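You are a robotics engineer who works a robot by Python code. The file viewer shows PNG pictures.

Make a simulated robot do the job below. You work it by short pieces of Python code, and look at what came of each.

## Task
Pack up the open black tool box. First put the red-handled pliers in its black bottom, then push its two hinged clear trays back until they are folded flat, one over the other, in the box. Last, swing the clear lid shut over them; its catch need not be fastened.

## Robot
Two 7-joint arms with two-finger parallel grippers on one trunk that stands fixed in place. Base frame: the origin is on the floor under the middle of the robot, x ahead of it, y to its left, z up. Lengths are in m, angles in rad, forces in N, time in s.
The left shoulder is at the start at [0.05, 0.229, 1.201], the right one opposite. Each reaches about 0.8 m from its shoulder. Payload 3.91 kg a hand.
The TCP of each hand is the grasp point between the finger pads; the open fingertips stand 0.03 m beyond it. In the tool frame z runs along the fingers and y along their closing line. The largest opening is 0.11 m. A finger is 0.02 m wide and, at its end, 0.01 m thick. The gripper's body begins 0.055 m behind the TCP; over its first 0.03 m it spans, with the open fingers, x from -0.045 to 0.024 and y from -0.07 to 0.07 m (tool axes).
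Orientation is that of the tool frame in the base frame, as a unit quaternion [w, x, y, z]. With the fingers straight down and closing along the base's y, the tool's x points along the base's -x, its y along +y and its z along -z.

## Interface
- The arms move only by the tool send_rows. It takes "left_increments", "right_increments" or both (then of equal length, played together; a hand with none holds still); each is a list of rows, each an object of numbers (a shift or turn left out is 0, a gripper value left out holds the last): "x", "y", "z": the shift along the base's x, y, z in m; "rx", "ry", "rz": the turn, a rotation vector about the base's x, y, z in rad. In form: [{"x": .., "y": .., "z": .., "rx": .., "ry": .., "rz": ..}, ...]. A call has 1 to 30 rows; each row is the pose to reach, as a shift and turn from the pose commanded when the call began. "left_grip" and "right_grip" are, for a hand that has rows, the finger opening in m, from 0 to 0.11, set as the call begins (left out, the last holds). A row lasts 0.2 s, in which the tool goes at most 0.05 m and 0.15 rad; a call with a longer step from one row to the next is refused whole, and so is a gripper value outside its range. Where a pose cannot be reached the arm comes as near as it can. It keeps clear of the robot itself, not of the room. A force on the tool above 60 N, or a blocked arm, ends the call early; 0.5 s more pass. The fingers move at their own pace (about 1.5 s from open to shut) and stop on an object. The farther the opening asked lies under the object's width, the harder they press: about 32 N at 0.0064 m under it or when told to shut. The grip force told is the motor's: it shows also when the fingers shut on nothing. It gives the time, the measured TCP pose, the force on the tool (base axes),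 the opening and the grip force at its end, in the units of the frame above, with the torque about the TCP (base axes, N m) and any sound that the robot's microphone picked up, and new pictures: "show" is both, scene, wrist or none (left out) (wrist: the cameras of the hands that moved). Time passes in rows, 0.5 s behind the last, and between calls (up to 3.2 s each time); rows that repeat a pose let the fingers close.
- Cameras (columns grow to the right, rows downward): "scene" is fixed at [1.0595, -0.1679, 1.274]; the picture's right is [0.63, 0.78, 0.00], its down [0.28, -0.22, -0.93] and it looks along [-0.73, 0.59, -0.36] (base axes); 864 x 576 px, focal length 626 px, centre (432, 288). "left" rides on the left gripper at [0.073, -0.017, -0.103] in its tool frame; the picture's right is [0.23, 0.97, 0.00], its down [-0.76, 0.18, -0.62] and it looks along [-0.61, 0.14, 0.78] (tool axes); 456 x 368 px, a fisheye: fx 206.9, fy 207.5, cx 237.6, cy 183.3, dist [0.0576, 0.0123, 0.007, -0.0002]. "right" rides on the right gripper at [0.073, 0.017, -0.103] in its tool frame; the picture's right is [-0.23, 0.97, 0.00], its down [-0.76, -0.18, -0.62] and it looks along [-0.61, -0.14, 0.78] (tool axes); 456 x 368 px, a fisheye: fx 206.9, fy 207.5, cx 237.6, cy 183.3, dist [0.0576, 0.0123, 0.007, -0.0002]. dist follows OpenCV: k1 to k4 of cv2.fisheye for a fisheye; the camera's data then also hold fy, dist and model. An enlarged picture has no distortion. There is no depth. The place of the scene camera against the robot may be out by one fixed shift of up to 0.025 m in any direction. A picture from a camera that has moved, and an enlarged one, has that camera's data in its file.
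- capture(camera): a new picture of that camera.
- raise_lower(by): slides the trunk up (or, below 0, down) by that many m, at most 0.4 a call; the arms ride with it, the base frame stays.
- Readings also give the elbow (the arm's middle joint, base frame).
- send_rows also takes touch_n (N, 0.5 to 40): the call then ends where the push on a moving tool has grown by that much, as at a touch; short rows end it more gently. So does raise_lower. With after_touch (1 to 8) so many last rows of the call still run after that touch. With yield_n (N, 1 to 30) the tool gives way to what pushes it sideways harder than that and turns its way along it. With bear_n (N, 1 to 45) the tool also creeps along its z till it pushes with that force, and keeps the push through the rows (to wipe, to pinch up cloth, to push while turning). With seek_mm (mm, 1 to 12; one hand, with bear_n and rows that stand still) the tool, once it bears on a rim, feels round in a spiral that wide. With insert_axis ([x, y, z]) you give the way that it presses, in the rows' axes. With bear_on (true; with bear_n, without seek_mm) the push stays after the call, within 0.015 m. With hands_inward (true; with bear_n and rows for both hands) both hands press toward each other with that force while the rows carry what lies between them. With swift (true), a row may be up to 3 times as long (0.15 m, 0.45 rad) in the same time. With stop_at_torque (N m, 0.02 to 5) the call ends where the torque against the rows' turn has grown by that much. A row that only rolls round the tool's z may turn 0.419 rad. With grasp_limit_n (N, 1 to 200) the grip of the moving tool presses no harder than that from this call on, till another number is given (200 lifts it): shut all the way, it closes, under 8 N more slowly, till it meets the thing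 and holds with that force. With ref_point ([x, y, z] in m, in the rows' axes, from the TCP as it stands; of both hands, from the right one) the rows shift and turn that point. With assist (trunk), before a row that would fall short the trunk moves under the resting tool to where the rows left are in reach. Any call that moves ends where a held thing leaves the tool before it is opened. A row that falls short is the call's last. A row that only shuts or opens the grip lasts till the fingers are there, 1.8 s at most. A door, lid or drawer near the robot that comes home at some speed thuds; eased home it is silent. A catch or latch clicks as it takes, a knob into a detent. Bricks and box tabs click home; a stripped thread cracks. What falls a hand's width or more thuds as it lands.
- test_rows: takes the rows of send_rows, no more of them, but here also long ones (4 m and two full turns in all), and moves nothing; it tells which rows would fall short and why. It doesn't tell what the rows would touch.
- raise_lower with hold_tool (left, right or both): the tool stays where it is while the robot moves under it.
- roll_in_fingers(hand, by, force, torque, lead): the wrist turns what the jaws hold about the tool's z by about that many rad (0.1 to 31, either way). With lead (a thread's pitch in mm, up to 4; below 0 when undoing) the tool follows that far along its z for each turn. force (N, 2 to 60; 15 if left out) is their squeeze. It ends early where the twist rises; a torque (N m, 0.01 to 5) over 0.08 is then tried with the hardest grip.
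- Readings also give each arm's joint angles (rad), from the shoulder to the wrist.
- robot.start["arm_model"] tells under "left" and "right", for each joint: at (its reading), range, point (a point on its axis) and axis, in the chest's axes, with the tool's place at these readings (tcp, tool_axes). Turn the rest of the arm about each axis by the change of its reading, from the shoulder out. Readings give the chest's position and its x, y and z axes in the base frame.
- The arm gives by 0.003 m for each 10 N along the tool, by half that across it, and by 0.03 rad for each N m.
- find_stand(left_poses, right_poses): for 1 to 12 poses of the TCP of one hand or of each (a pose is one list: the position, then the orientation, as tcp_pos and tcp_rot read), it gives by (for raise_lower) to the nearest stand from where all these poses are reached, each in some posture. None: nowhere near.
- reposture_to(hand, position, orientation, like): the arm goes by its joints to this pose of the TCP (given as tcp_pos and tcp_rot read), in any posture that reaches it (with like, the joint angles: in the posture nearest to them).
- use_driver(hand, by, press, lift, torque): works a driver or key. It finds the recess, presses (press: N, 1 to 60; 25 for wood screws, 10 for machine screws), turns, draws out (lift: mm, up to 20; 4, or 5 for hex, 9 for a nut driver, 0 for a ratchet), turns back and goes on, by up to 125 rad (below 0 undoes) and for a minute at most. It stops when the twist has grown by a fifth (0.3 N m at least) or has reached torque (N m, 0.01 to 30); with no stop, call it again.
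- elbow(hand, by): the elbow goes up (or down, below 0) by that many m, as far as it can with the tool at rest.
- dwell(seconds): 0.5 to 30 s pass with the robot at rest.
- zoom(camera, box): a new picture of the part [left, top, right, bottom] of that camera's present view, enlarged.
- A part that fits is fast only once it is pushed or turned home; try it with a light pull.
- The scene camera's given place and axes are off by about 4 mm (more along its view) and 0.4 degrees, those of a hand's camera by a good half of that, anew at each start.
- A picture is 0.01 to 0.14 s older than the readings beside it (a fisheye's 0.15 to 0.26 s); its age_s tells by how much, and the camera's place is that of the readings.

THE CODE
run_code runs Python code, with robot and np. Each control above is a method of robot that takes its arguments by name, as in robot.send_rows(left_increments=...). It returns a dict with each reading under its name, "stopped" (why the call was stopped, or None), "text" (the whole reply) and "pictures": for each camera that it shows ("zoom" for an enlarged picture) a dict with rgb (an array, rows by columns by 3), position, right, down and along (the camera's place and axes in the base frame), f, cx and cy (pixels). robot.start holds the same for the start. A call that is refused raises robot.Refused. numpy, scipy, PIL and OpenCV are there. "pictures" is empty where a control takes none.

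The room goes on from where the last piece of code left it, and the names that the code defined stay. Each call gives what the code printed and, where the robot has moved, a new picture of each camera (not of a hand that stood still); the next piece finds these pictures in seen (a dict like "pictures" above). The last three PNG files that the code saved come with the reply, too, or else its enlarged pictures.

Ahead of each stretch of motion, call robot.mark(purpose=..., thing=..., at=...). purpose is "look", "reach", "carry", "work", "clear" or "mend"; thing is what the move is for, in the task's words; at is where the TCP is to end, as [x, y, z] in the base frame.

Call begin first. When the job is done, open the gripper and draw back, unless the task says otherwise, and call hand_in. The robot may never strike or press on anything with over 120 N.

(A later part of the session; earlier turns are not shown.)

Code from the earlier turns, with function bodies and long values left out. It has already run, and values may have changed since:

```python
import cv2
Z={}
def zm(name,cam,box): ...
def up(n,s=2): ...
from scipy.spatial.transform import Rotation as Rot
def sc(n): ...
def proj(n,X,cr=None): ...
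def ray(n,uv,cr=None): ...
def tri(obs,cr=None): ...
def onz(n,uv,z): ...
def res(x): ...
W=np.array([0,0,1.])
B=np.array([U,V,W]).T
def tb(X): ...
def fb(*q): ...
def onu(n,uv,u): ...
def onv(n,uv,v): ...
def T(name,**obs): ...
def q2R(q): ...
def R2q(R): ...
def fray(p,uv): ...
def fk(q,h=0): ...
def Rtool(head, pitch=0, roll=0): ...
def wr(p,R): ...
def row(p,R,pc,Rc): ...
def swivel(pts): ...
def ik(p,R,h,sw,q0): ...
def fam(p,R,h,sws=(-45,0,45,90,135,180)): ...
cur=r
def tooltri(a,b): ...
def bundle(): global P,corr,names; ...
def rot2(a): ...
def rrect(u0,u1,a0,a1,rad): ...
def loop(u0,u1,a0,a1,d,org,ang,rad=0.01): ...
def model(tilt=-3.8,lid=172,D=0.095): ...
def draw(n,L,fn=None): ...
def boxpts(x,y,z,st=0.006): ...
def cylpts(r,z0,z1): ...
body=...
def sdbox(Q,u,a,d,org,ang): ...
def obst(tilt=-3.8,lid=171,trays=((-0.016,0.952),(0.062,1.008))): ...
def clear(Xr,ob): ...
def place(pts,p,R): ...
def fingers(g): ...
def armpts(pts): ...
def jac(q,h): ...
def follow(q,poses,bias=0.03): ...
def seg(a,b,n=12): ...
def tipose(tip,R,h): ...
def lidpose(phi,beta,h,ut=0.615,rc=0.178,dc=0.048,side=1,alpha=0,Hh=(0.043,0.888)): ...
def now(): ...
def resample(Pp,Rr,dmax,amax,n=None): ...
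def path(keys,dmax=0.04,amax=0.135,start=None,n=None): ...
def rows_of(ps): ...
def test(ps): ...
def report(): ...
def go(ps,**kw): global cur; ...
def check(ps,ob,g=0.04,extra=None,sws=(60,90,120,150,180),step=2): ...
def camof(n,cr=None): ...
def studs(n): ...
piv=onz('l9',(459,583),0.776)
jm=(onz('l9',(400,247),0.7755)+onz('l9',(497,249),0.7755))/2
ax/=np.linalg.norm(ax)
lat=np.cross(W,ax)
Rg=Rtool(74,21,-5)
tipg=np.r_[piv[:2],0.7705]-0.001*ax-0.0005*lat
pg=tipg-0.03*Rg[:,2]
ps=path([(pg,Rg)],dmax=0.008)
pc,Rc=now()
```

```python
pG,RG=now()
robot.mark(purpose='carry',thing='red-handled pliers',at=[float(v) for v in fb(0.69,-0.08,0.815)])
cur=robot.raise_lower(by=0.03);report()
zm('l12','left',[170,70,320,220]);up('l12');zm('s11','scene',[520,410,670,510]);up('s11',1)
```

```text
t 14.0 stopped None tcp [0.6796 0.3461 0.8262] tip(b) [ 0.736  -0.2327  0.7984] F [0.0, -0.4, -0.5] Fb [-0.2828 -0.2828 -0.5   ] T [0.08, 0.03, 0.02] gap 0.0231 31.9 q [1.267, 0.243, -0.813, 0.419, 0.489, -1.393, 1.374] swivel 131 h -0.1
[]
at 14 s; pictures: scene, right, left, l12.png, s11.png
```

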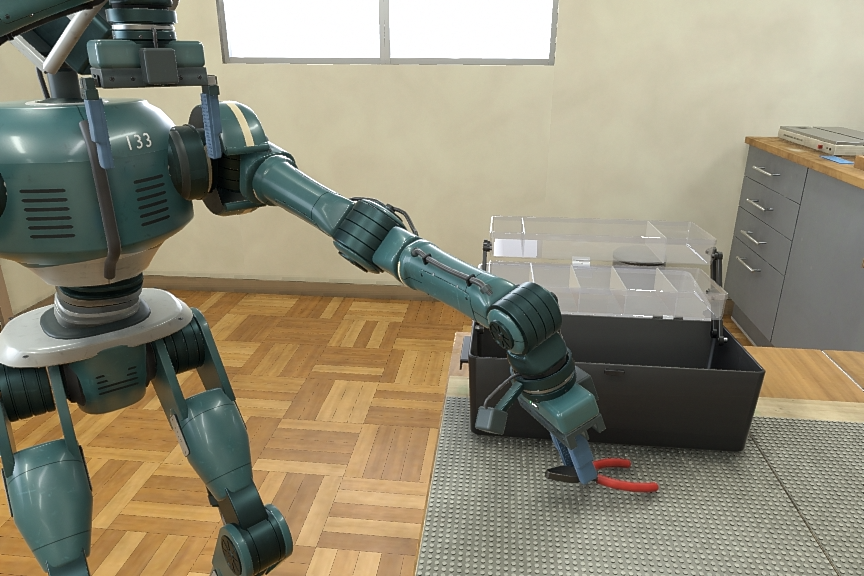

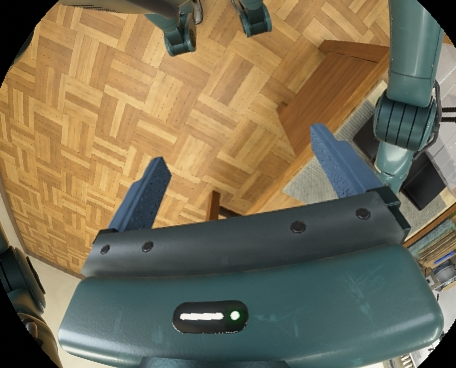

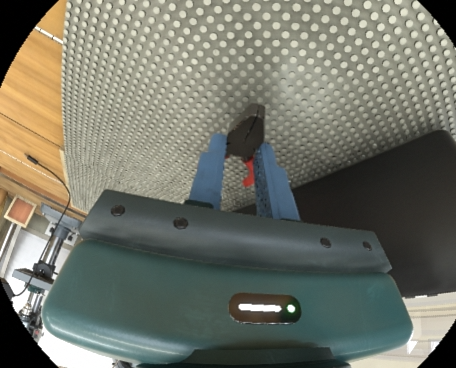

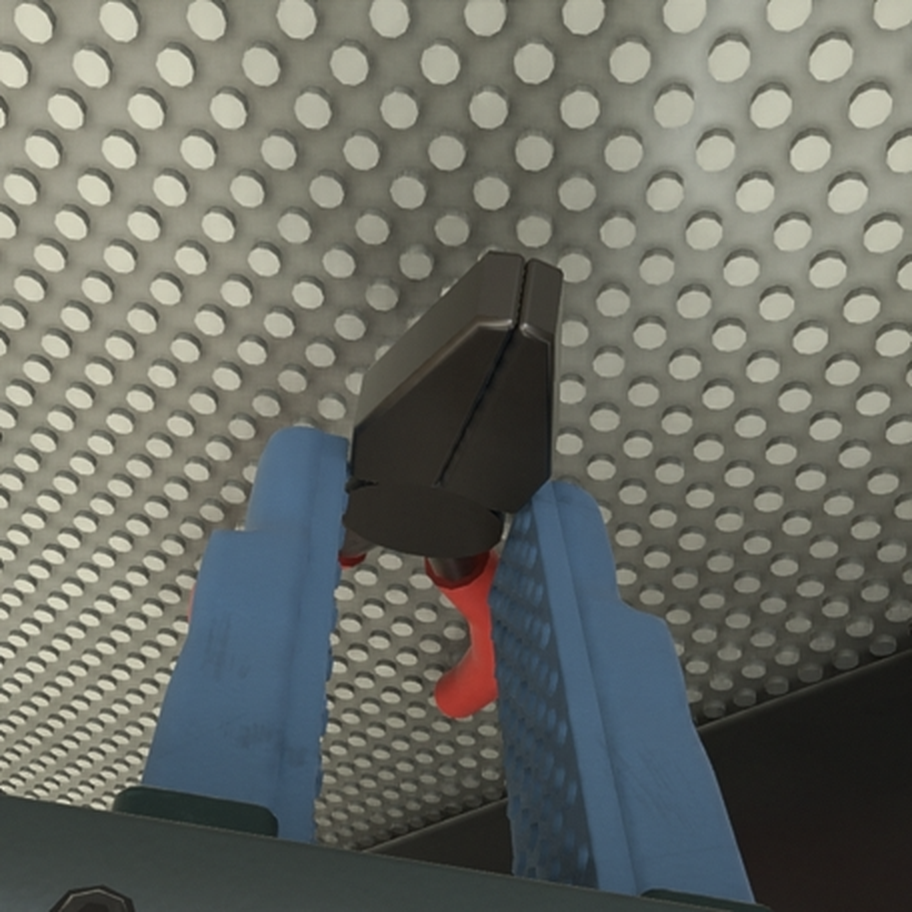

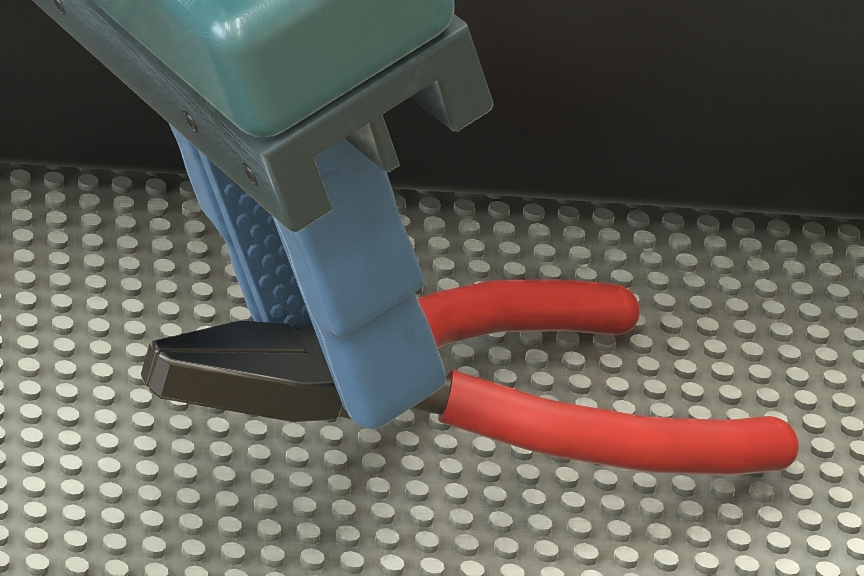

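```python
cur=robot.raise_lower(by=0.035);report()
zm('l13','left',[170,70,320,220]);up('l13');zm('s12','scene',[520,400,670,500]);up('s12',1)
```

```text
t 14.9 stopped None tcp [0.6791 0.3469 0.8623] tip(b) [ 0.7362 -0.2319  0.8344] F [-0.1, 0.2, 0.0] Fb [0.0707 0.2121 0.    ] T [0.04, 0.08, 0.05] gap 0.0231 31.7 q [1.264, 0.241, -0.791, 0.417, 0.473, -1.395, 1.368] swivel 132 h -0.064
[]
at 15 s; pictures: scene, right, left, l13.png, s12.png
```

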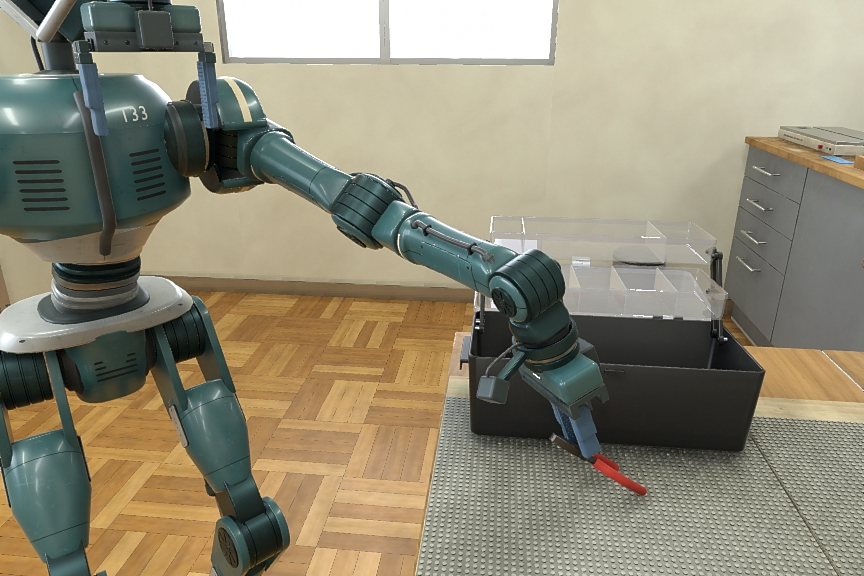

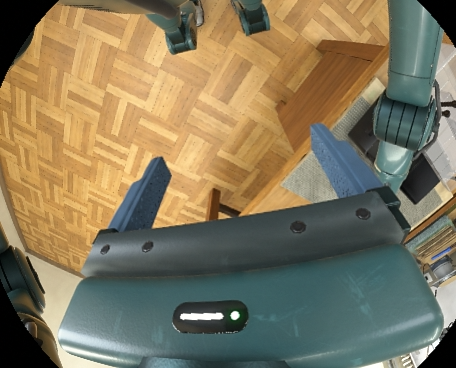

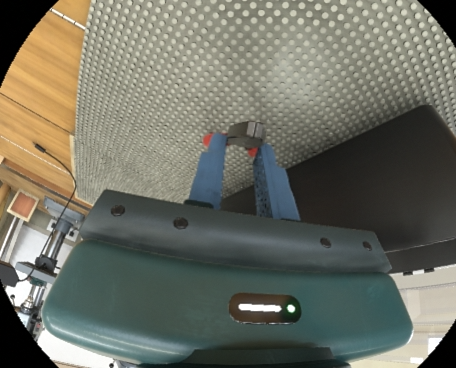

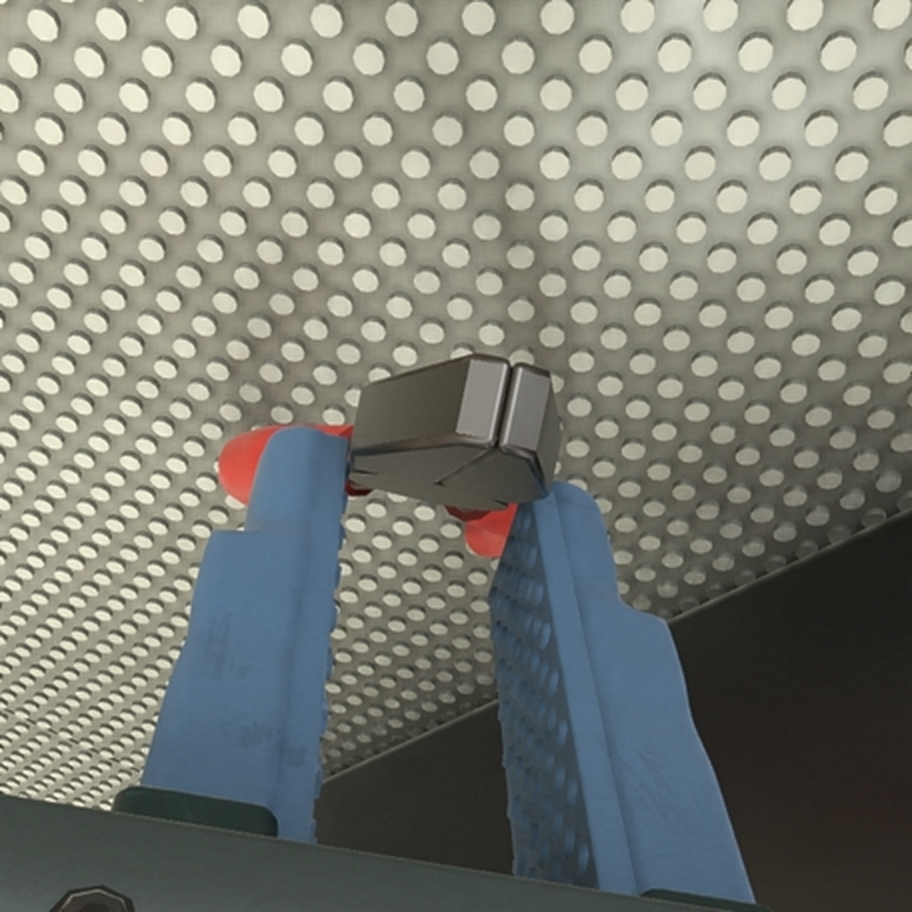

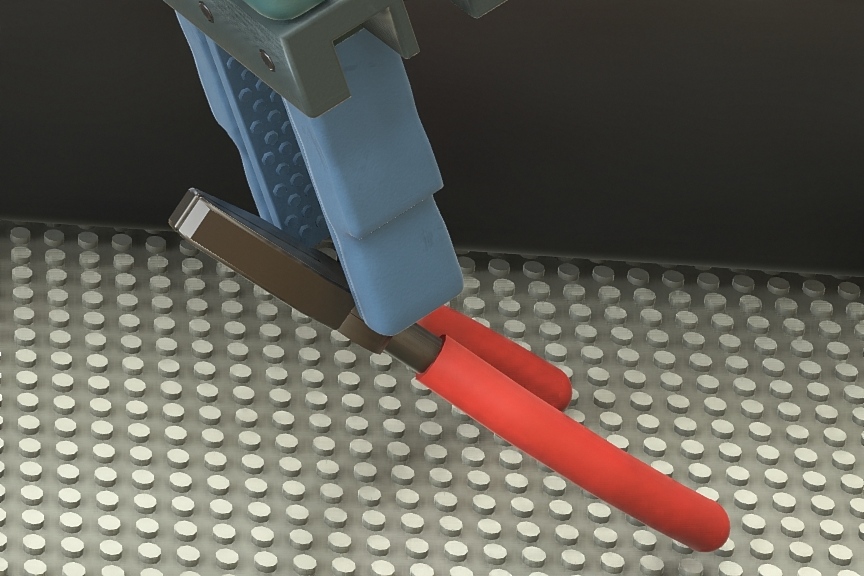

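```python
cur=robot.raise_lower(by=0.048);report()
zm('l14','left',[170,70,320,220]);up('l14');zm('s13','scene',[505,380,685,500]);up('s13',1)
```

```text
t 16.1 stopped None tcp [0.68   0.3456 0.9094] tip(b) [ 0.7358 -0.2335  0.8815] F [-0.5, 0.4, -1.4] Fb [-0.0707  0.6364 -1.4   ] T [0.0, -0.01, 0.01] gap 0.0227 31.8 q [1.267, 0.243, -0.803, 0.419, 0.483, -1.396, 1.37] swivel 132 h -0.019
[]
at 16 s; pictures: scene, right, left, l14.png, s13.png
```

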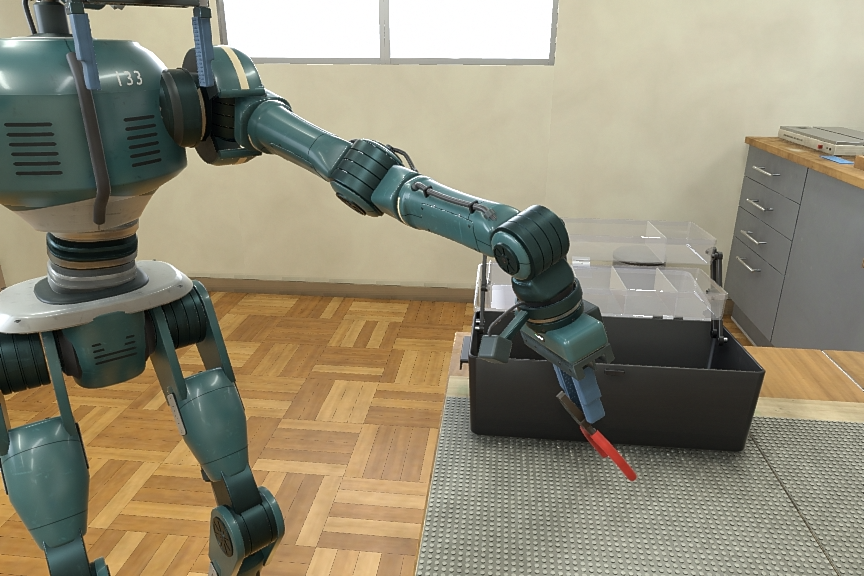

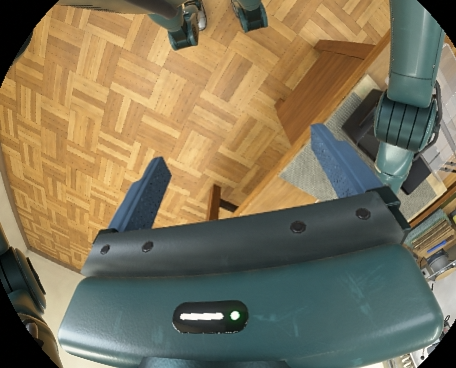

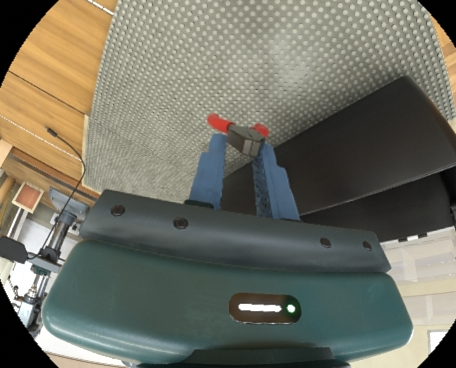

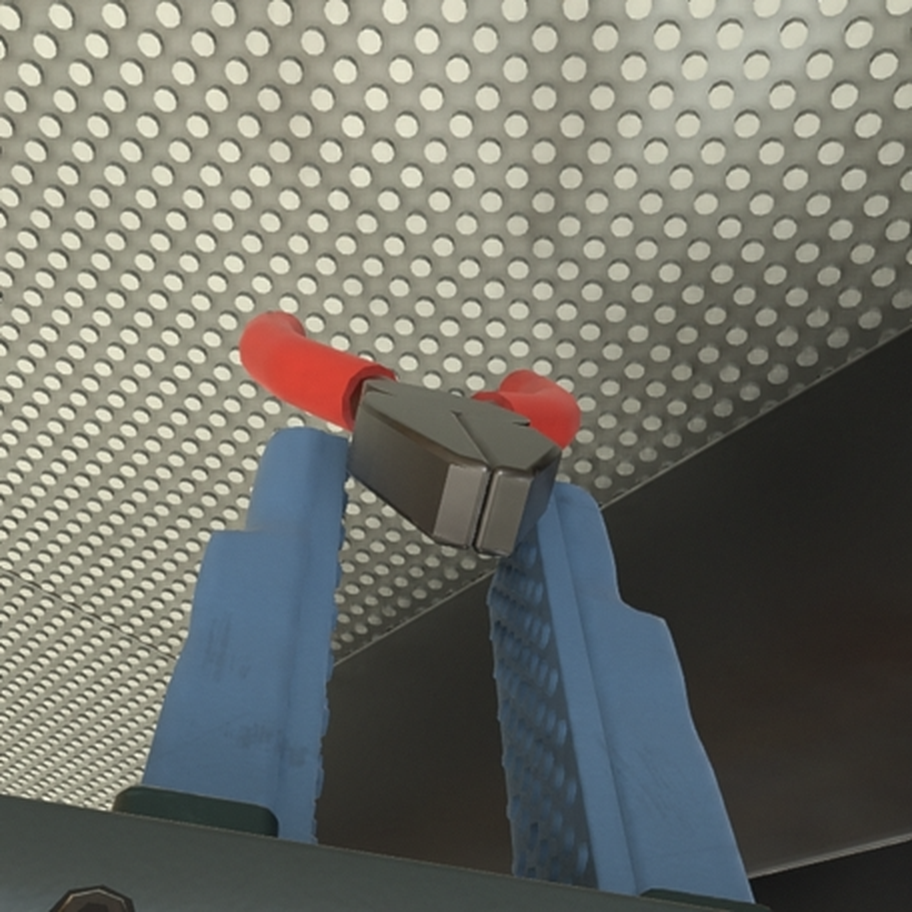

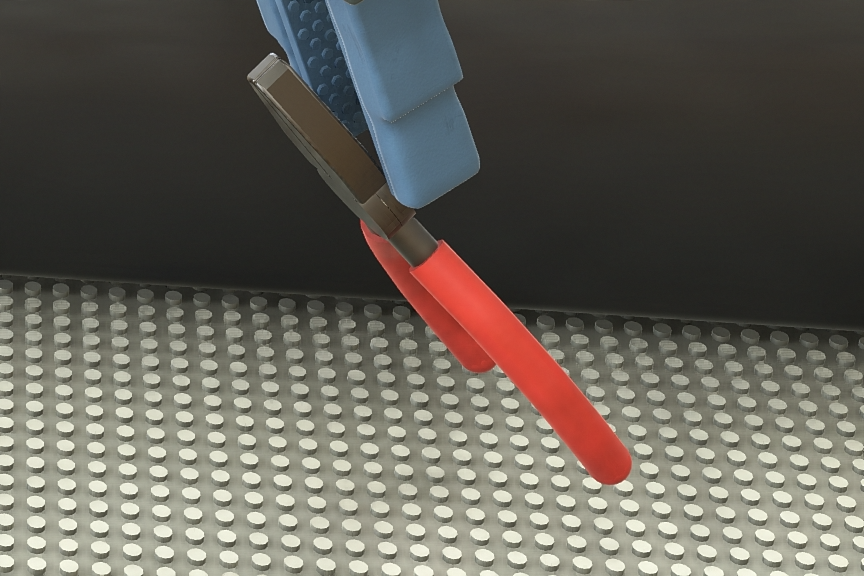

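```python
r=robot.zoom(camera='left',box=[170,70,320,220]);Z['l15']=r['pictures']['zoom'];print(r['text'][:400])
up('l15');zm('s14','scene',[505,380,685,500]);up('s14',1)
zm('s15','scene',[545,385,635,445]);up('s15',1)
```

```text
2.68 times; it has an f, cx and cy of its own
at 16 s; pictures: l15.png, s14.png, s15.png
```

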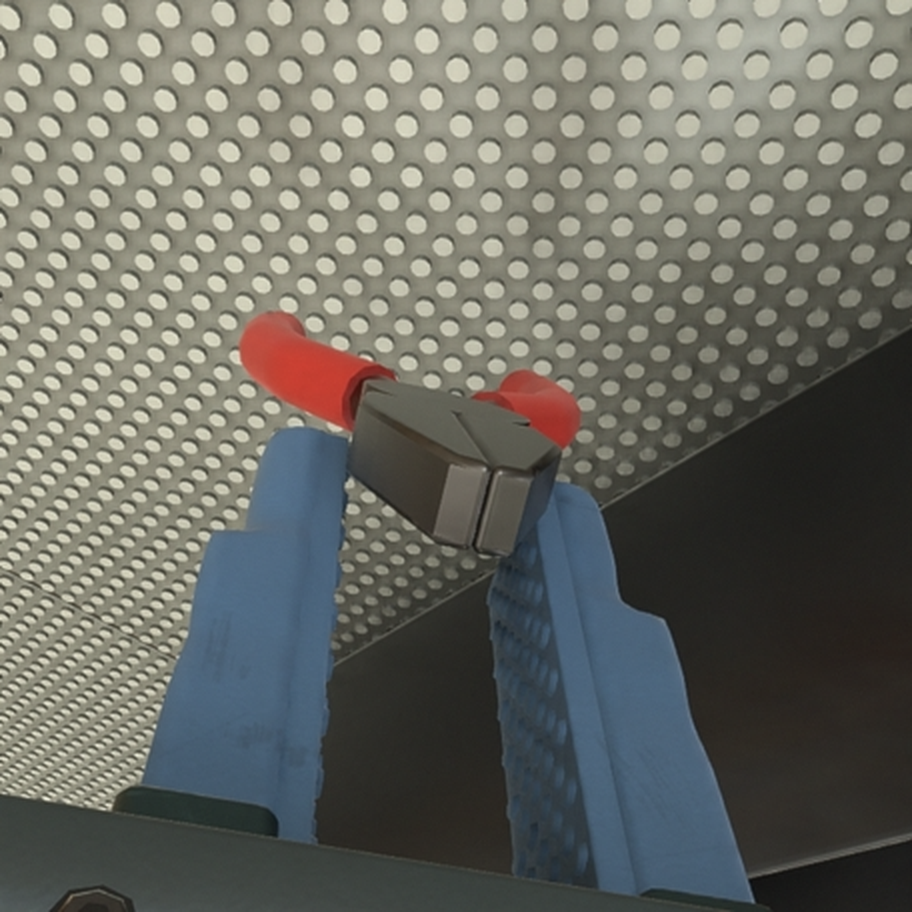

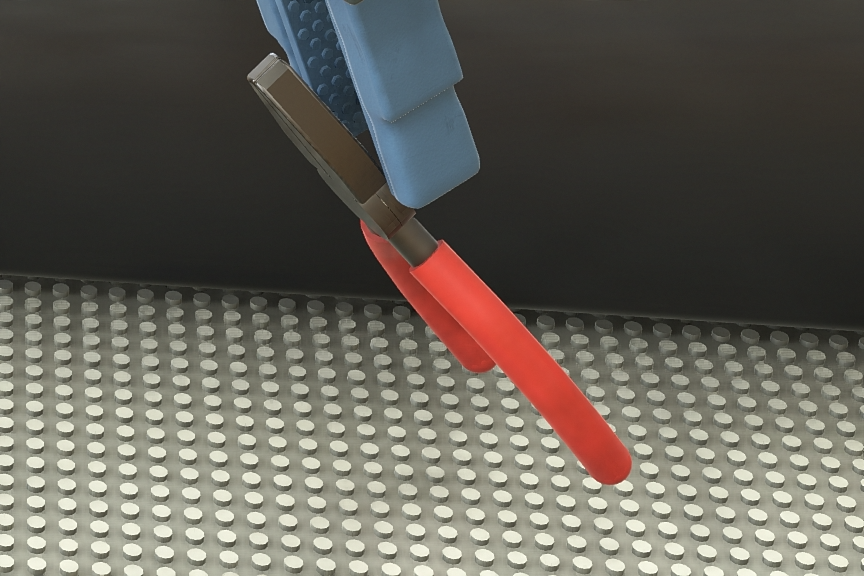

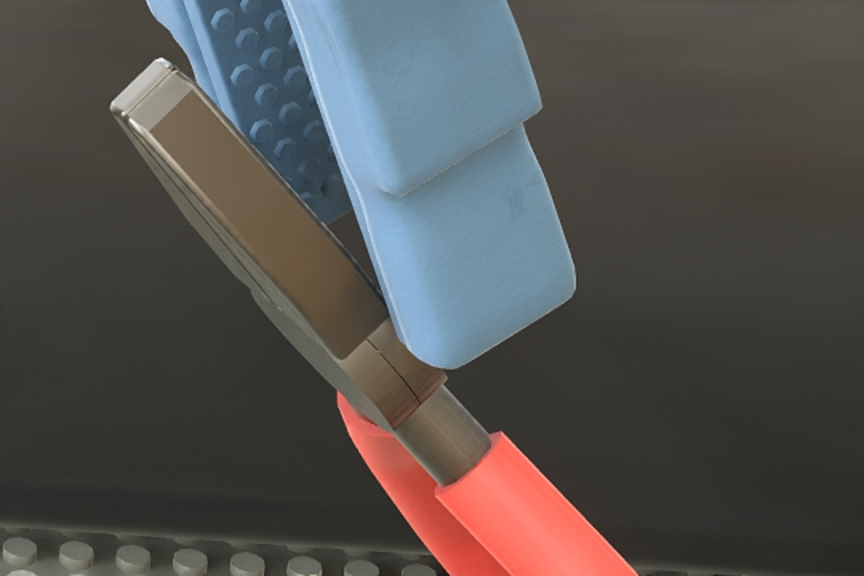

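```python
h2t=T('h2',l14=(276,335),s13=(612,466));h1t=T('h1',l14=(522,390),s13=(480,356));jt=T('jaw',l14=(483,510),s13=(264,70))
pc,Rc=now();hm=(h1t+h2t)/2;axn=(hm-jt);print(np.linalg.norm(axn),np.linalg.norm(h1t-h2t),np.linalg.norm(h1t-jt),np.linalg.norm(h2t-jt));axn/=np.linalg.norm(axn)
print(axn,np.degrees(np.arcsin(-axn[2])),np.degrees(np.arctan2(axn[1],axn[0])))
# lengths as they lay closed on the plate
a1=onz('s10',(632,182),0.7705);a2=onz('s10',(790,322),0.7705);aj=onz('s10',(147,403),0.7705)
print(np.linalg.norm(a1-a2),np.linalg.norm(a1-aj),np.linalg.norm(a2-aj))
nrm=np.cross(axn,h1t-h2t);nrm/=np.linalg.norm(nrm);print(nrm,np.degrees(np.arccos(nrm[2])),np.degrees(np.arctan2(nrm[1],nrm[0])))
```

```text
h2 [ 0.7932 -0.2411  0.8037] [array([ 1.2, -5.5]), array([ 3.1, -3.4])]
h1 [ 0.769  -0.194   0.7997] [array([ 1.4, -4.8]), array([ 2.7, -2.8])]
jaw [ 0.7007 -0.2495  0.9118] [array([ 0.7, -3.9]), array([ 0.9, -1.3])]
0.14000649495814457 0.05313777031975697 0.14252450752211318 0.14248583555493044
[ 0.2448  0.5674 -0.7862] 51.83234626394121 66.65867510384966
0.051805239653435135 0.1422223736661628 0.14309007348010172
[0.1967 0.7649 0.6133] 52.17041008288769 75.57656161094862
at 16 s; pictures: none, as the robot has not moved
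```

```python
pc,Rc=now()
pinch=jt+axn*0.041+nrm*0.004
dT=fb(-0.078,0.004,0.7703-hm[2]);hm2=hm+dT
kax=np.cross(nrm,W);kax/=np.linalg.norm(kax)
def laypose(a,b):
    Ra=Rot.from_rotvec(kax*np.radians(a)).as_matrix();Rb=Rot.from_rotvec(kax*np.radians(b)).as_matrix()
    pn=hm2+Ra@(pinch-hm);return (pn+Rb@(pc-pinch),Rb@Rc)
psA=path([(pc+dT*[0.85,0.85,0.6],Rc),(pc+dT,Rc)],dmax=0.011)
arc=[laypose(a,a if a<38 else 38+(a-38)*0.45) for a in np.linspace(0,50,51)]
psB=resample(np.array([a[0] for a in arc]),[a[1] for a in arc],0.012,0.08)
ps=psA+psB;print(len(psA),len(psB),test(ps));check(ps,obst(),g=0.023,sws=(110,135,160,180))
Ra=Rot.from_rotvec(kax*np.radians(52)).as_matrix()
for X in(jt,h1t,h2t): print(tb(hm2+Ra@(X-hm)))
```

```text
10 13 every row is in reach
0 [ 0.732 -0.233  0.881] 0.603 ('front', 0.0746) [0.1487, 0.15, 0.1538, 0.1622] 
2 [ 0.714 -0.232  0.88 ] 0.59 ('front', 0.0736) [0.1269, 0.1304, 0.1403, 0.1525] 
4 [ 0.693 -0.231  0.874] 0.574 ('front', 0.0721) [0.1121, 0.1193, 0.1349, 0.1448] 
6 [ 0.673 -0.23   0.865] 0.561 ('front', 0.0693) [0.1029, 0.1145, 0.1347, 0.1397] 
8 [ 0.66  -0.23   0.853] 0.554 ('front', 0.0601) [0.0984, 0.114, 0.1286, 0.1346] 
10 [ 0.656 -0.23   0.849] 0.552 ('front', 0.0588) [0.0991, 0.116, 0.1276, 0.1344] 
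12 [ 0.648 -0.235  0.842] 0.55 ('front', 0.0626) [0.1069, 0.1251, 0.1321, 0.1414] 
14 [ 0.64  -0.24   0.833] 0.553 ('table', 0.0605) [0.1206, 0.1333, 0.1414, 0.1525] 
16 [ 0.632 -0.245  0.822] 0.561 ('table', 0.0489) [0.1409, 0.1424, 0.1537, 0.1655] 
18 [ 0.626 -0.248  0.81 ] 0.575 ('table', 0.0364) [0.1507, 0.1556, 0.1578, 0.1578] 
20 [ 0.622 -0.251  0.794] 0.593 ('table', 0.0201) [0.1346, 0.1346, 0.1346, 0.1346] 
22 [ 0.62  -0.252  0.785] 0.602 ('table', 0.0104) [0.124, 0.124, 0.124, 0.124] 
[ 0.5763 -0.2729  0.7707]
[ 0.6918 -0.1895  0.7703]
[ 0.7143 -0.2376  0.7703]
at 16 s; pictures: scene
```

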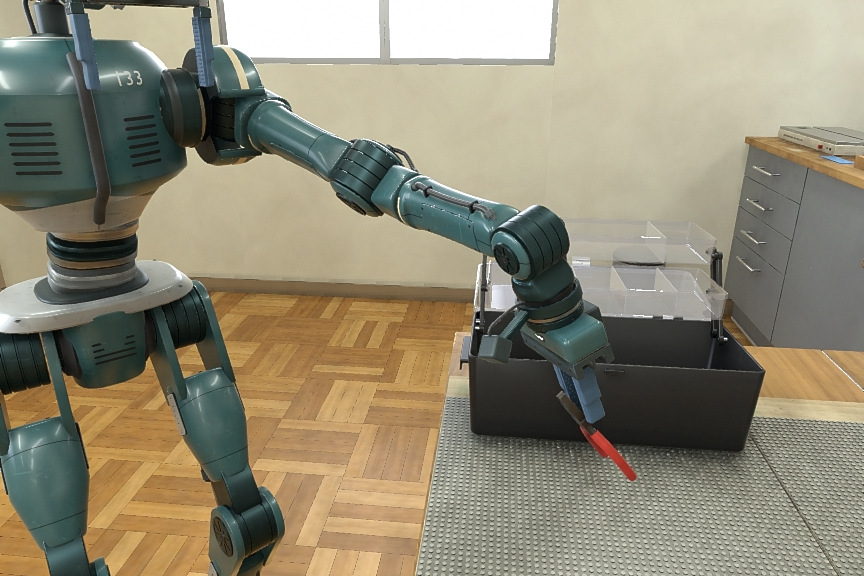

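```python
dT=fb(-0.072,0.016,0.7706-hm[2]);hm2=hm+dT
psA=path([(pc+dT*[0.85,0.85,0.6],Rc),(pc+dT,Rc)],dmax=0.011)
arc=[laypose(a,a if a<38 else 38+(a-38)*0.45) for a in np.linspace(0,50.5,51)]
psB=resample(np.array([a[0] for a in arc]),[a[1] for a in arc],0.012,0.08)
robot.mark(purpose='mend',thing='red-handled pliers',at=[float(v) for v in psB[-1][0]])
go(psA+psB)
zm('l16','left',[170,70,320,220]);up('l16');zm('s16','scene',[420,400,630,540]);up('s16',1)
```

```text
t 18.1 stopped stopped in row 8 (left hand): the held thing left the tool; the commanded pose is now the measured one tcp [0.6226 0.3109 0.8897] tip(b) [ 0.6708 -0.2174  0.8618] F [0.7, -0.2, -0.5] Fb [ 0.3536 -0.6364 -0.5   ] T [0.01, -0.04, 0.01] gap 0.0002 22.6 q [1.007, 0.408, -0.78, 1.023, 0.476, -1.632, 1.59] swivel 130 h -0.017
["left joints allow a turn about the tool's z of: [4.887, -1.92]", 'stopped in row 8 (left hand): the held thing left the tool; the commanded pose is now the measured one']
at 18 s; pictures: scene, left, l16.png, s16.png
```

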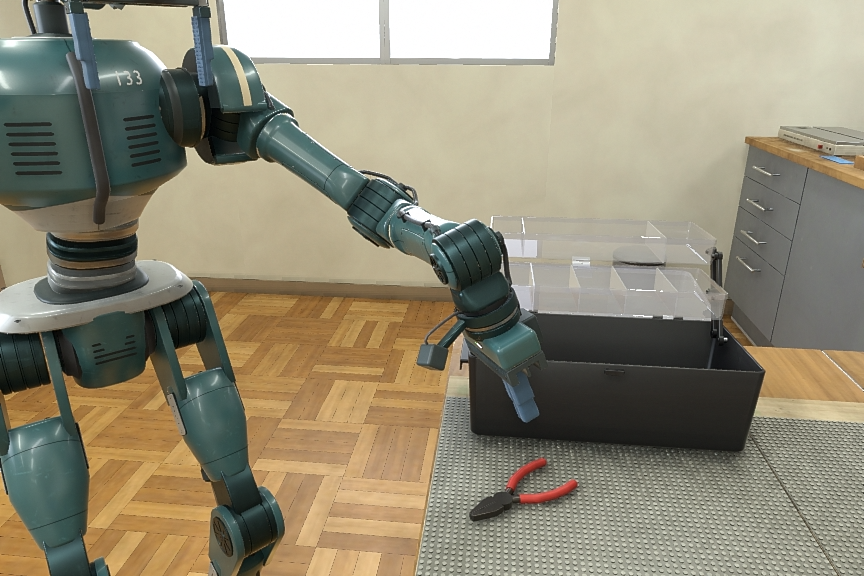

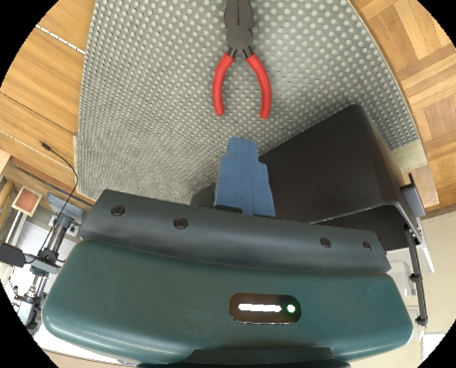

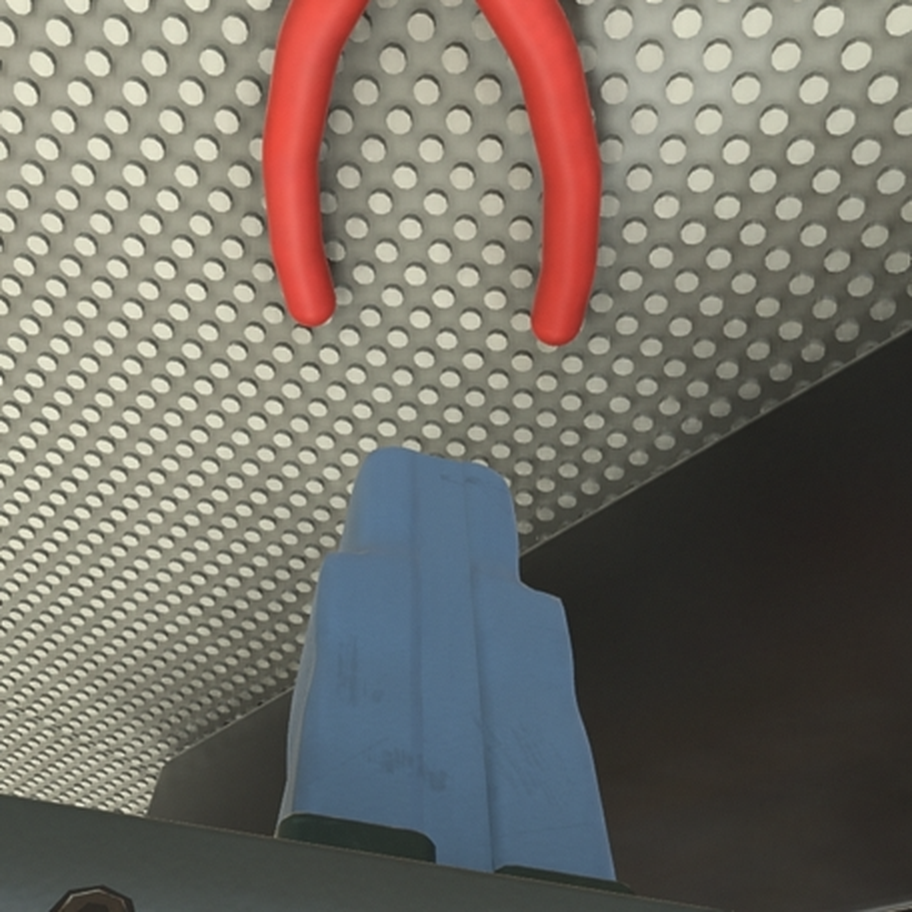

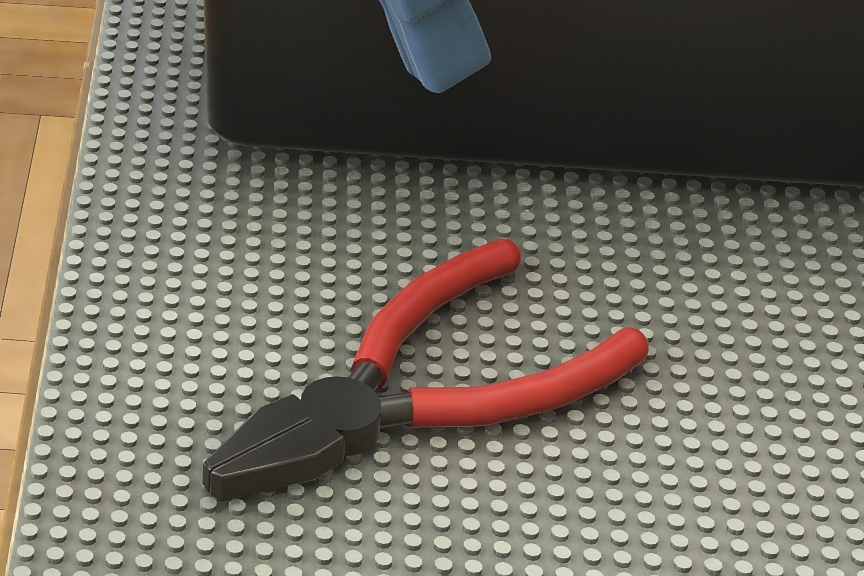

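```python
zm('l17','left',[180,0,305,125]);up('l17')
def redline(n,z=0.7705):
    im=Z[n]['rgb'].astype(int);m=((im[...,0]-im[...,1]>45)&(im[...,0]>im[...,2]+45)&(abs(im[...,1]-im[...,2])<22)).astype(np.uint8)
    k,lab,stt,ce=cv2.connectedComponentsWithStats(m);outl=[]
    for i in range(1,k):
        if stt[i,4]>500:
            ys,xs=np.nonzero(lab==i);outl.append(np.array([onz(n,((x+.5)*sc(n),(y+.5)*sc(n)),z) for x,y in zip(xs[::3],ys[::3])]))
    return outl
piv=onz('s16',(341,404),0.776);print('piv',piv,tb(piv),'jaw',tb(onz('s16',(211,470),0.7755)))
for n in('l17','s16'):
  for X in redline(n):
    d=np.linalg.norm((X-piv)[:,:2],axis=1);prev=None
    for s_ in np.arange(0.024,0.092,0.008):
        c=X[abs(d-s_)<0.002].mean(0);print(n,round(s_,3),c,tb(c),'' if prev is None else round(np.degrees(np.arctan2(*(c-prev)[1::-1]))),round(np.hypot(c[0]-.05,c[1]-.229),3));prev=c
```

```text
piv [0.6406 0.2696 0.776 ] [ 0.6436 -0.2624  0.776 ] jaw [ 0.6081 -0.2931  0.7755]
l17 0.024 [0.6519 0.2907 0.7705] [ 0.6665 -0.2554  0.7705]  0.605
l17 0.032 [0.6566 0.2971 0.7705] [ 0.6743 -0.2542  0.7705] 54 0.61
l17 0.04 [0.6613 0.3036 0.7705] [ 0.6823 -0.2529  0.7705] 54 0.616
l17 0.048 [0.6645 0.311  0.7705] [ 0.6898 -0.25    0.7705] 66 0.62
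l17 0.056 [0.6672 0.3187 0.7705] [ 0.6971 -0.2465  0.7705] 71 0.624
l17 0.064 [0.6695 0.3265 0.7705] [ 0.7043 -0.2425  0.7705] 74 0.627
l17 0.072 [0.6709 0.3348 0.7705] [ 0.7111 -0.2377  0.7705] 81 0.63
l17 0.08 [0.6718 0.3431 0.7705] [ 0.7177 -0.2324  0.7705] 84 0.632
l17 0.088 [0.6719 0.3517 0.7705] [ 0.7238 -0.2264  0.7705] 89 0.634
l17 0.024 [0.6301 0.2912 0.7705] [ 0.6514 -0.2396  0.7705]  0.583
l17 0.032 [0.6266 0.2981 0.7705] [ 0.6539 -0.2323  0.7705] 117 0.581
l17 0.04 [0.6226 0.3051 0.7705] [ 0.656  -0.2245  0.7705] 120 0.578
l17 0.048 [0.6199 0.3128 0.7705] [ 0.6595 -0.2172  0.7705] 109 0.576
l17 0.056 [0.618  0.3207 0.7705] [ 0.6638 -0.2102  0.7705] 104 0.575
l17 0.064 [0.6165 0.3288 0.7705] [ 0.6684 -0.2035  0.7705] 100 0.575
l17 0.072 [0.6164 0.3373 0.7705] [ 0.6744 -0.1973  0.7705] 91 0.577
l17 0.08 [0.6164 0.3457 0.7705] [ 0.6804 -0.1914  0.7705] 90 0.578
l17 0.088 [0.6173 0.3543 0.7705] [ 0.6871 -0.186   0.7705] 84 0.581
s16 0.024 [0.6312 0.2918 0.7705] [ 0.6526 -0.24    0.7705]  0.585
s16 0.032 [0.6267 0.2982 0.7705] [ 0.654  -0.2323  0.7705] 125 0.581
s16 0.04 [0.6226 0.3051 0.7705] [ 0.656  -0.2245  0.7705] 121 0.578
s16 0.048 [0.6197 0.3126 0.7705] [ 0.6592 -0.2171  0.7705] 111 0.576
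s16 0.056 [0.6178 0.3205 0.7705] [ 0.6635 -0.2102  0.7705] 104 0.575
s16 0.064 [0.6162 0.3286 0.7705] [ 0.668  -0.2034  0.7705] 101 0.575
s16 0.072 [0.6155 0.3369 0.7705] [ 0.6734 -0.197   0.7705] 95 0.576
s16 0.08 [0.6156 0.3454 0.7705] [ 0.6795 -0.191   0.7705] 89 0.577
s16 0.088 [0.6164 0.354  0.7705] [ 0.6862 -0.1855  0.7705] 85 0.58
s16 0.024 [0.652  0.2906 0.7705] [ 0.6665 -0.2555  0.7705]  0.605
s16 0.032 [0.6553 0.2975 0.7705] [ 0.6737 -0.253   0.7705] 64 0.609
s16 0.04 [0.6601 0.3041 0.7705] [ 0.6818 -0.2517  0.7705] 54 0.615
s16 0.048 [0.6639 0.3114 0.7705] [ 0.6896 -0.2492  0.7705] 63 0.619
s16 0.056 [0.6666 0.3189 0.7705] [ 0.6969 -0.2459  0.7705] 70 0.623
s16 0.064 [0.6693 0.3266 0.7705] [ 0.7042 -0.2423  0.7705] 71 0.627
s16 0.072 [0.6704 0.335  0.7705] [ 0.7109 -0.2372  0.7705] 82 0.629
s16 0.08 [0.6712 0.3433 0.7705] [ 0.7174 -0.2319  0.7705] 84 0.632
s16 0.088 [0.6714 0.3519 0.7705] [ 0.7236 -0.226   0.7705] 89 0.633
at 18 s; pictures: l17.png
```

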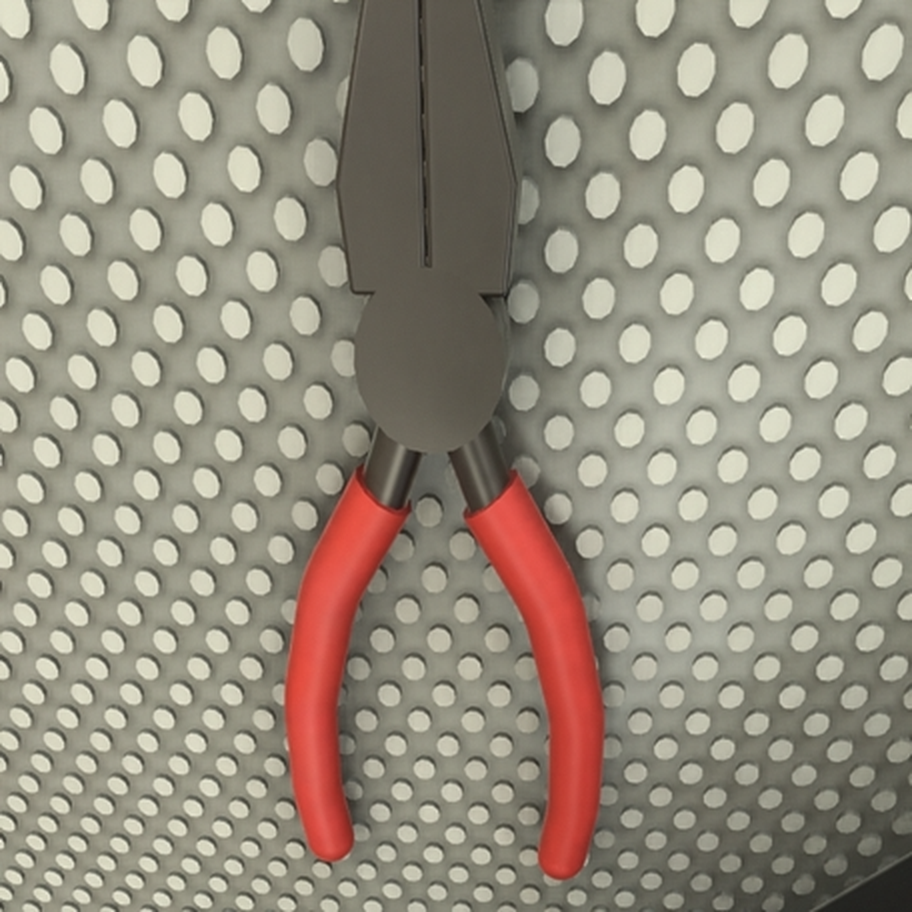

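```python
from scipy.optimize import minimize
H=np.array([0.049,0.884])
OB=obst(trays=((-0.0175,0.9522),(0.0605,1.0085)))
hA=np.array([[0.6406,0.2696],[0.6306,0.2915],[0.6266,0.2981],[0.6226,0.3051],[0.6198,0.3127],[0.6179,0.3206],[0.6163,0.3287],[0.616,0.3371],[0.616,0.3455],[0.6172,0.357]])
hB=np.array([[0.6406,0.2696],[0.652,0.2906],[0.656,0.2973],[0.6607,0.3038],[0.6642,0.3112],[0.6669,0.3188],[0.6694,0.3265],[0.6707,0.335],[0.6715,0.3432],[0.6715,0.355]])
jw=np.array([[0.6406,0.2696],[0.6392,0.2505],[0.6372,0.227]])
PL=np.array([[*p_,0.7705,0.006] for p_ in np.vstack([hA,hB,jw[:2]+[0.006,0],jw[:2]-[0.006,0],jw[2:]])])
def inhand(pg,Rg): return np.c_[(PL[:,:3]-pg)@Rg,PL[:,3]]
hc=np.vstack([body[body[:,3]==0][::2],body[body[:,3]>0]]);fc=fingers(0.026)[::3]
nofloor={k:v for k,v in OB.items() if k in('front','back','near','tray0')};fl={'floor':OB['floor']}
def sd(Xr,ob): Q=Xr[:,:3]@B;return np.min([sdbox(Q,*v)-Xr[:,3] for v in ob.values()],0)
for gp in (0,5,10):
    Rg=Rtool(118,gp,0);pg=np.array([0.6256,0.300,0.7655+0.01*np.sin(np.radians(gp))])-0.03*Rg[:,2];ih=inhand(pg,Rg)
    def mk(x): return tipose(fb(0.715,x[0]/1000,x[1]/1000),Rtool(*x[2:]),0)[:2]
    def ev(x):
        p,R=mk(x);pl_=place(ih,p,R);hf=sd(pl_,fl)
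        return sd(place(hc,p,R),nofloor).min(),sd(pl_,nofloor).min(),hf.min(),(hf[0]+hf[3]*0.5+hf[13]*0.5)/2,sd(place(fc,p,R),fl).min()
    def f(x):
        a,b,c,d,e=ev(x);return -min(a,b)+3*max(0,-c)+3*max(0,-e)+0.6*d
    best=min((minimize(f,x0,method='Nelder-Mead',options=dict(maxfev=500,initial_simplex=np.vstack([x0,x0+np.diag([5,5,8,4,4])]))) for x0 in(np.array([-65,785,115,8,0.]),np.array([-55,785,135,12,0.]),np.array([-70,785,100,5,3.]))),key=lambda r:r.fun)
    print(gp,wr(pg,Rg),np.round(best.x,1),np.round(ev(best.x),4))
```

```text
0 (np.float64(0.5798408057389546), np.float64(0.9855)) [-53.8 786.9 123.6  12.2  15.4] [0.0143 0.0143 0.     0.0057 0.0083]
5 (np.float64(0.5870056812833523), np.float64(0.9855343910076606)) [-60.9 780.8 116.7   7.8   5.8] [0.0125 0.0125 0.     0.0028 0.0046]
10 (np.float64(0.5946421483473078), np.float64(0.983894187439355)) [-59.7 778.8 118.9  10.    2.7] [0.0125 0.0125 0.     0.0014 0.0033]
at 18 s; pictures: none, as the robot has not moved
```

```python
Rg=Rtool(117,4,0);tipg=np.array([0.6252,0.3005,0.766]);pg=tipg-0.03*Rg[:,2]
robot.mark(purpose='mend',thing='red-handled pliers',at=[float(v) for v in pg])
ps=path([(pg+[0,0,0.094],Rg)],amax=0.12);print(test(ps));check(ps,OB,step=3)
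go(ps,left_grip=0.025)
cur=robot.raise_lower(by=-0.066);report()
zm('l18','left',[170,60,320,210]);up('l18');zm('s17','scene',[440,420,620,540]);up('s17',1)
```

```text
every row is in reach
2 [ 0.666 -0.22   0.861] 0.566 ('front', 0.0528) [0.1581, 0.1162, 0.1022, 0.1225, 0.1373] 
5 [ 0.659 -0.225  0.86 ] 0.585 ('front', 0.0633) [0.1595, 0.128, 0.1164, 0.1286, 0.144] 
8 [ 0.655 -0.23   0.86 ] 0.594 ('front', 0.0727) [0.1586, 0.1338, 0.1244, 0.1333, 0.1482] 
t 20.1 stopped None tcp [0.6268 0.2995 0.8883] tip(b) [ 0.6555 -0.2294  0.8584] F [0.3, 0.0, 0.4] Fb [ 0.2121 -0.2121  0.4   ] T [0.01, -0.01, 0.0] gap 0.0248 0.0 q [1.145, 0.25, -0.529, 0.588, 0.525, -1.684, 2.103] swivel 146 h -0.017
["left joints allow a turn about the tool's z of: [5.236, -0.873]"]
t 21.5 stopped None tcp [0.6262 0.2983 0.8245] tip(b) [ 0.6542 -0.2299  0.7946] F [0.5, -0.2, -0.3] Fb [ 0.2121 -0.495  -0.3   ] T [0.0, -0.01, 0.0] gap 0.0248 0.1 q [1.145, 0.258, -0.55, 0.599, 0.546, -1.684, 2.11] swivel 145 h -0.083
[]
at 21 s; pictures: scene, right, left, l18.png, s17.png
```

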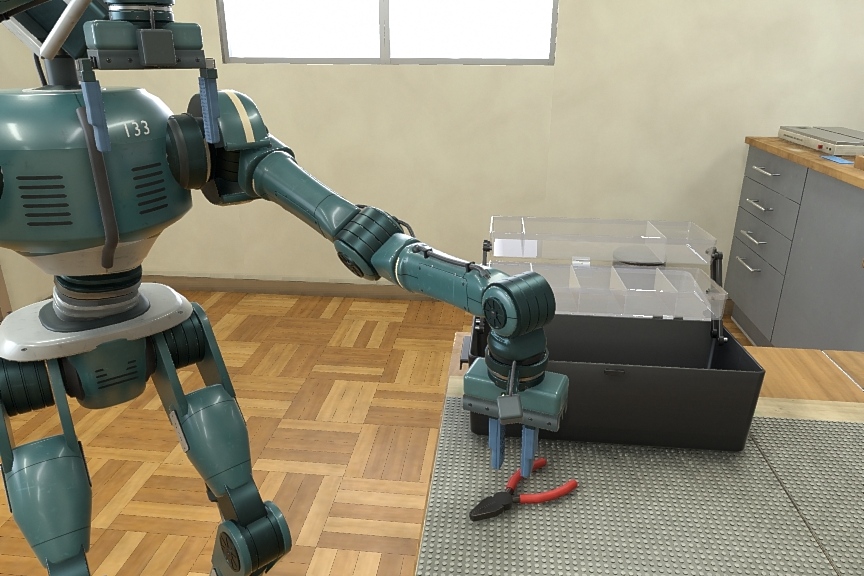

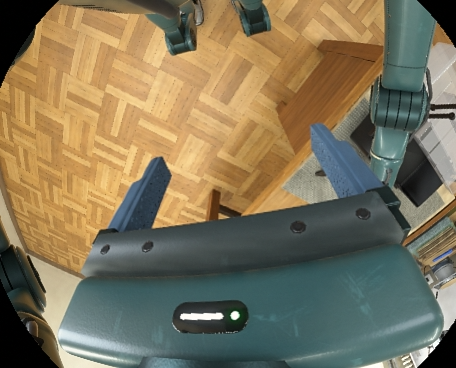

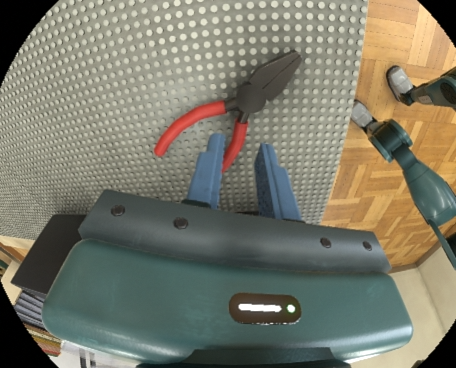

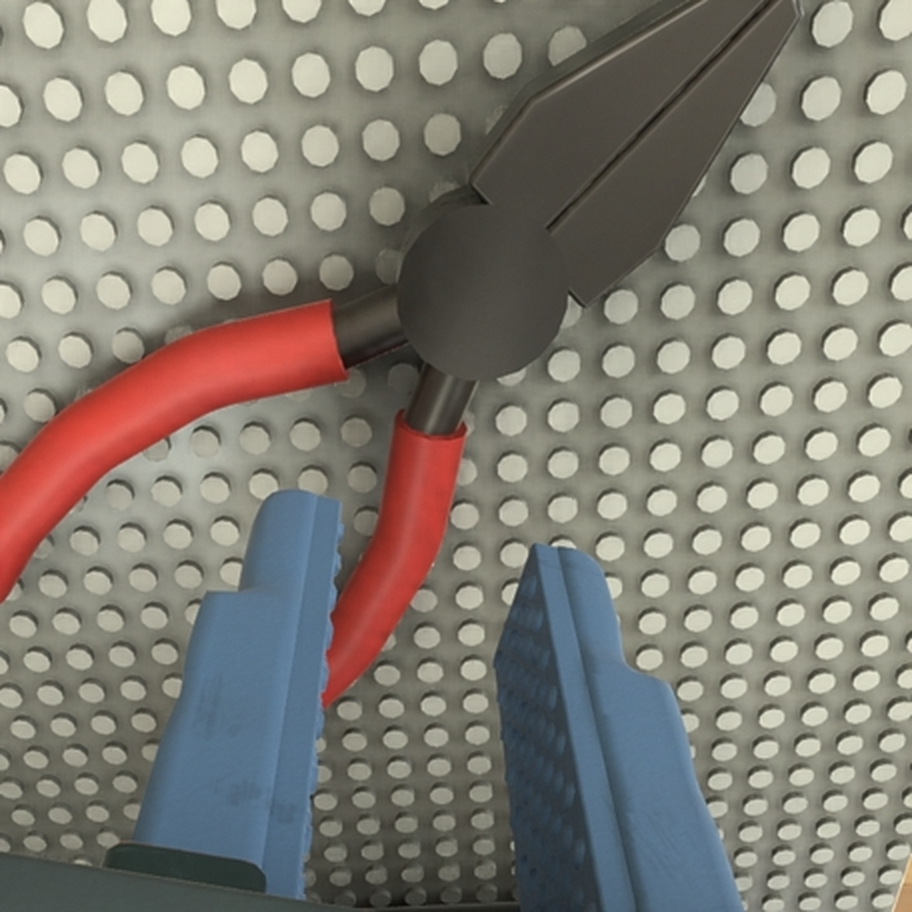

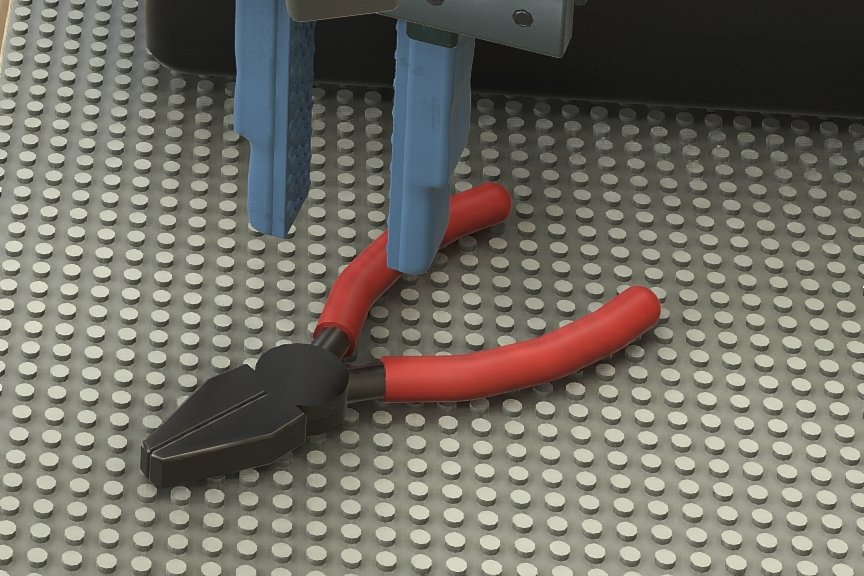

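```python
def foot(p,R,g,zt=0.0255):
    return [(np.array([[.01,s*g/2,zt],[.01,s*(g/2+.01),zt],[-.01,s*(g/2+.01),zt],[-.01,s*g/2,zt],[.01,s*g/2,zt]])@R.T+p,(0,255,0)) for s in(1,-1)]
draw('l18',foot(pg,Rg,0.025)+[(a,(255,255,0)) for a,_ in foot(*now(),0.025,0.03)]);print(test([(pg-[0,0,0.002],Rg)]))
```

```text
every row is in reach
at 21 s; pictures: scene, l18_o.png
```

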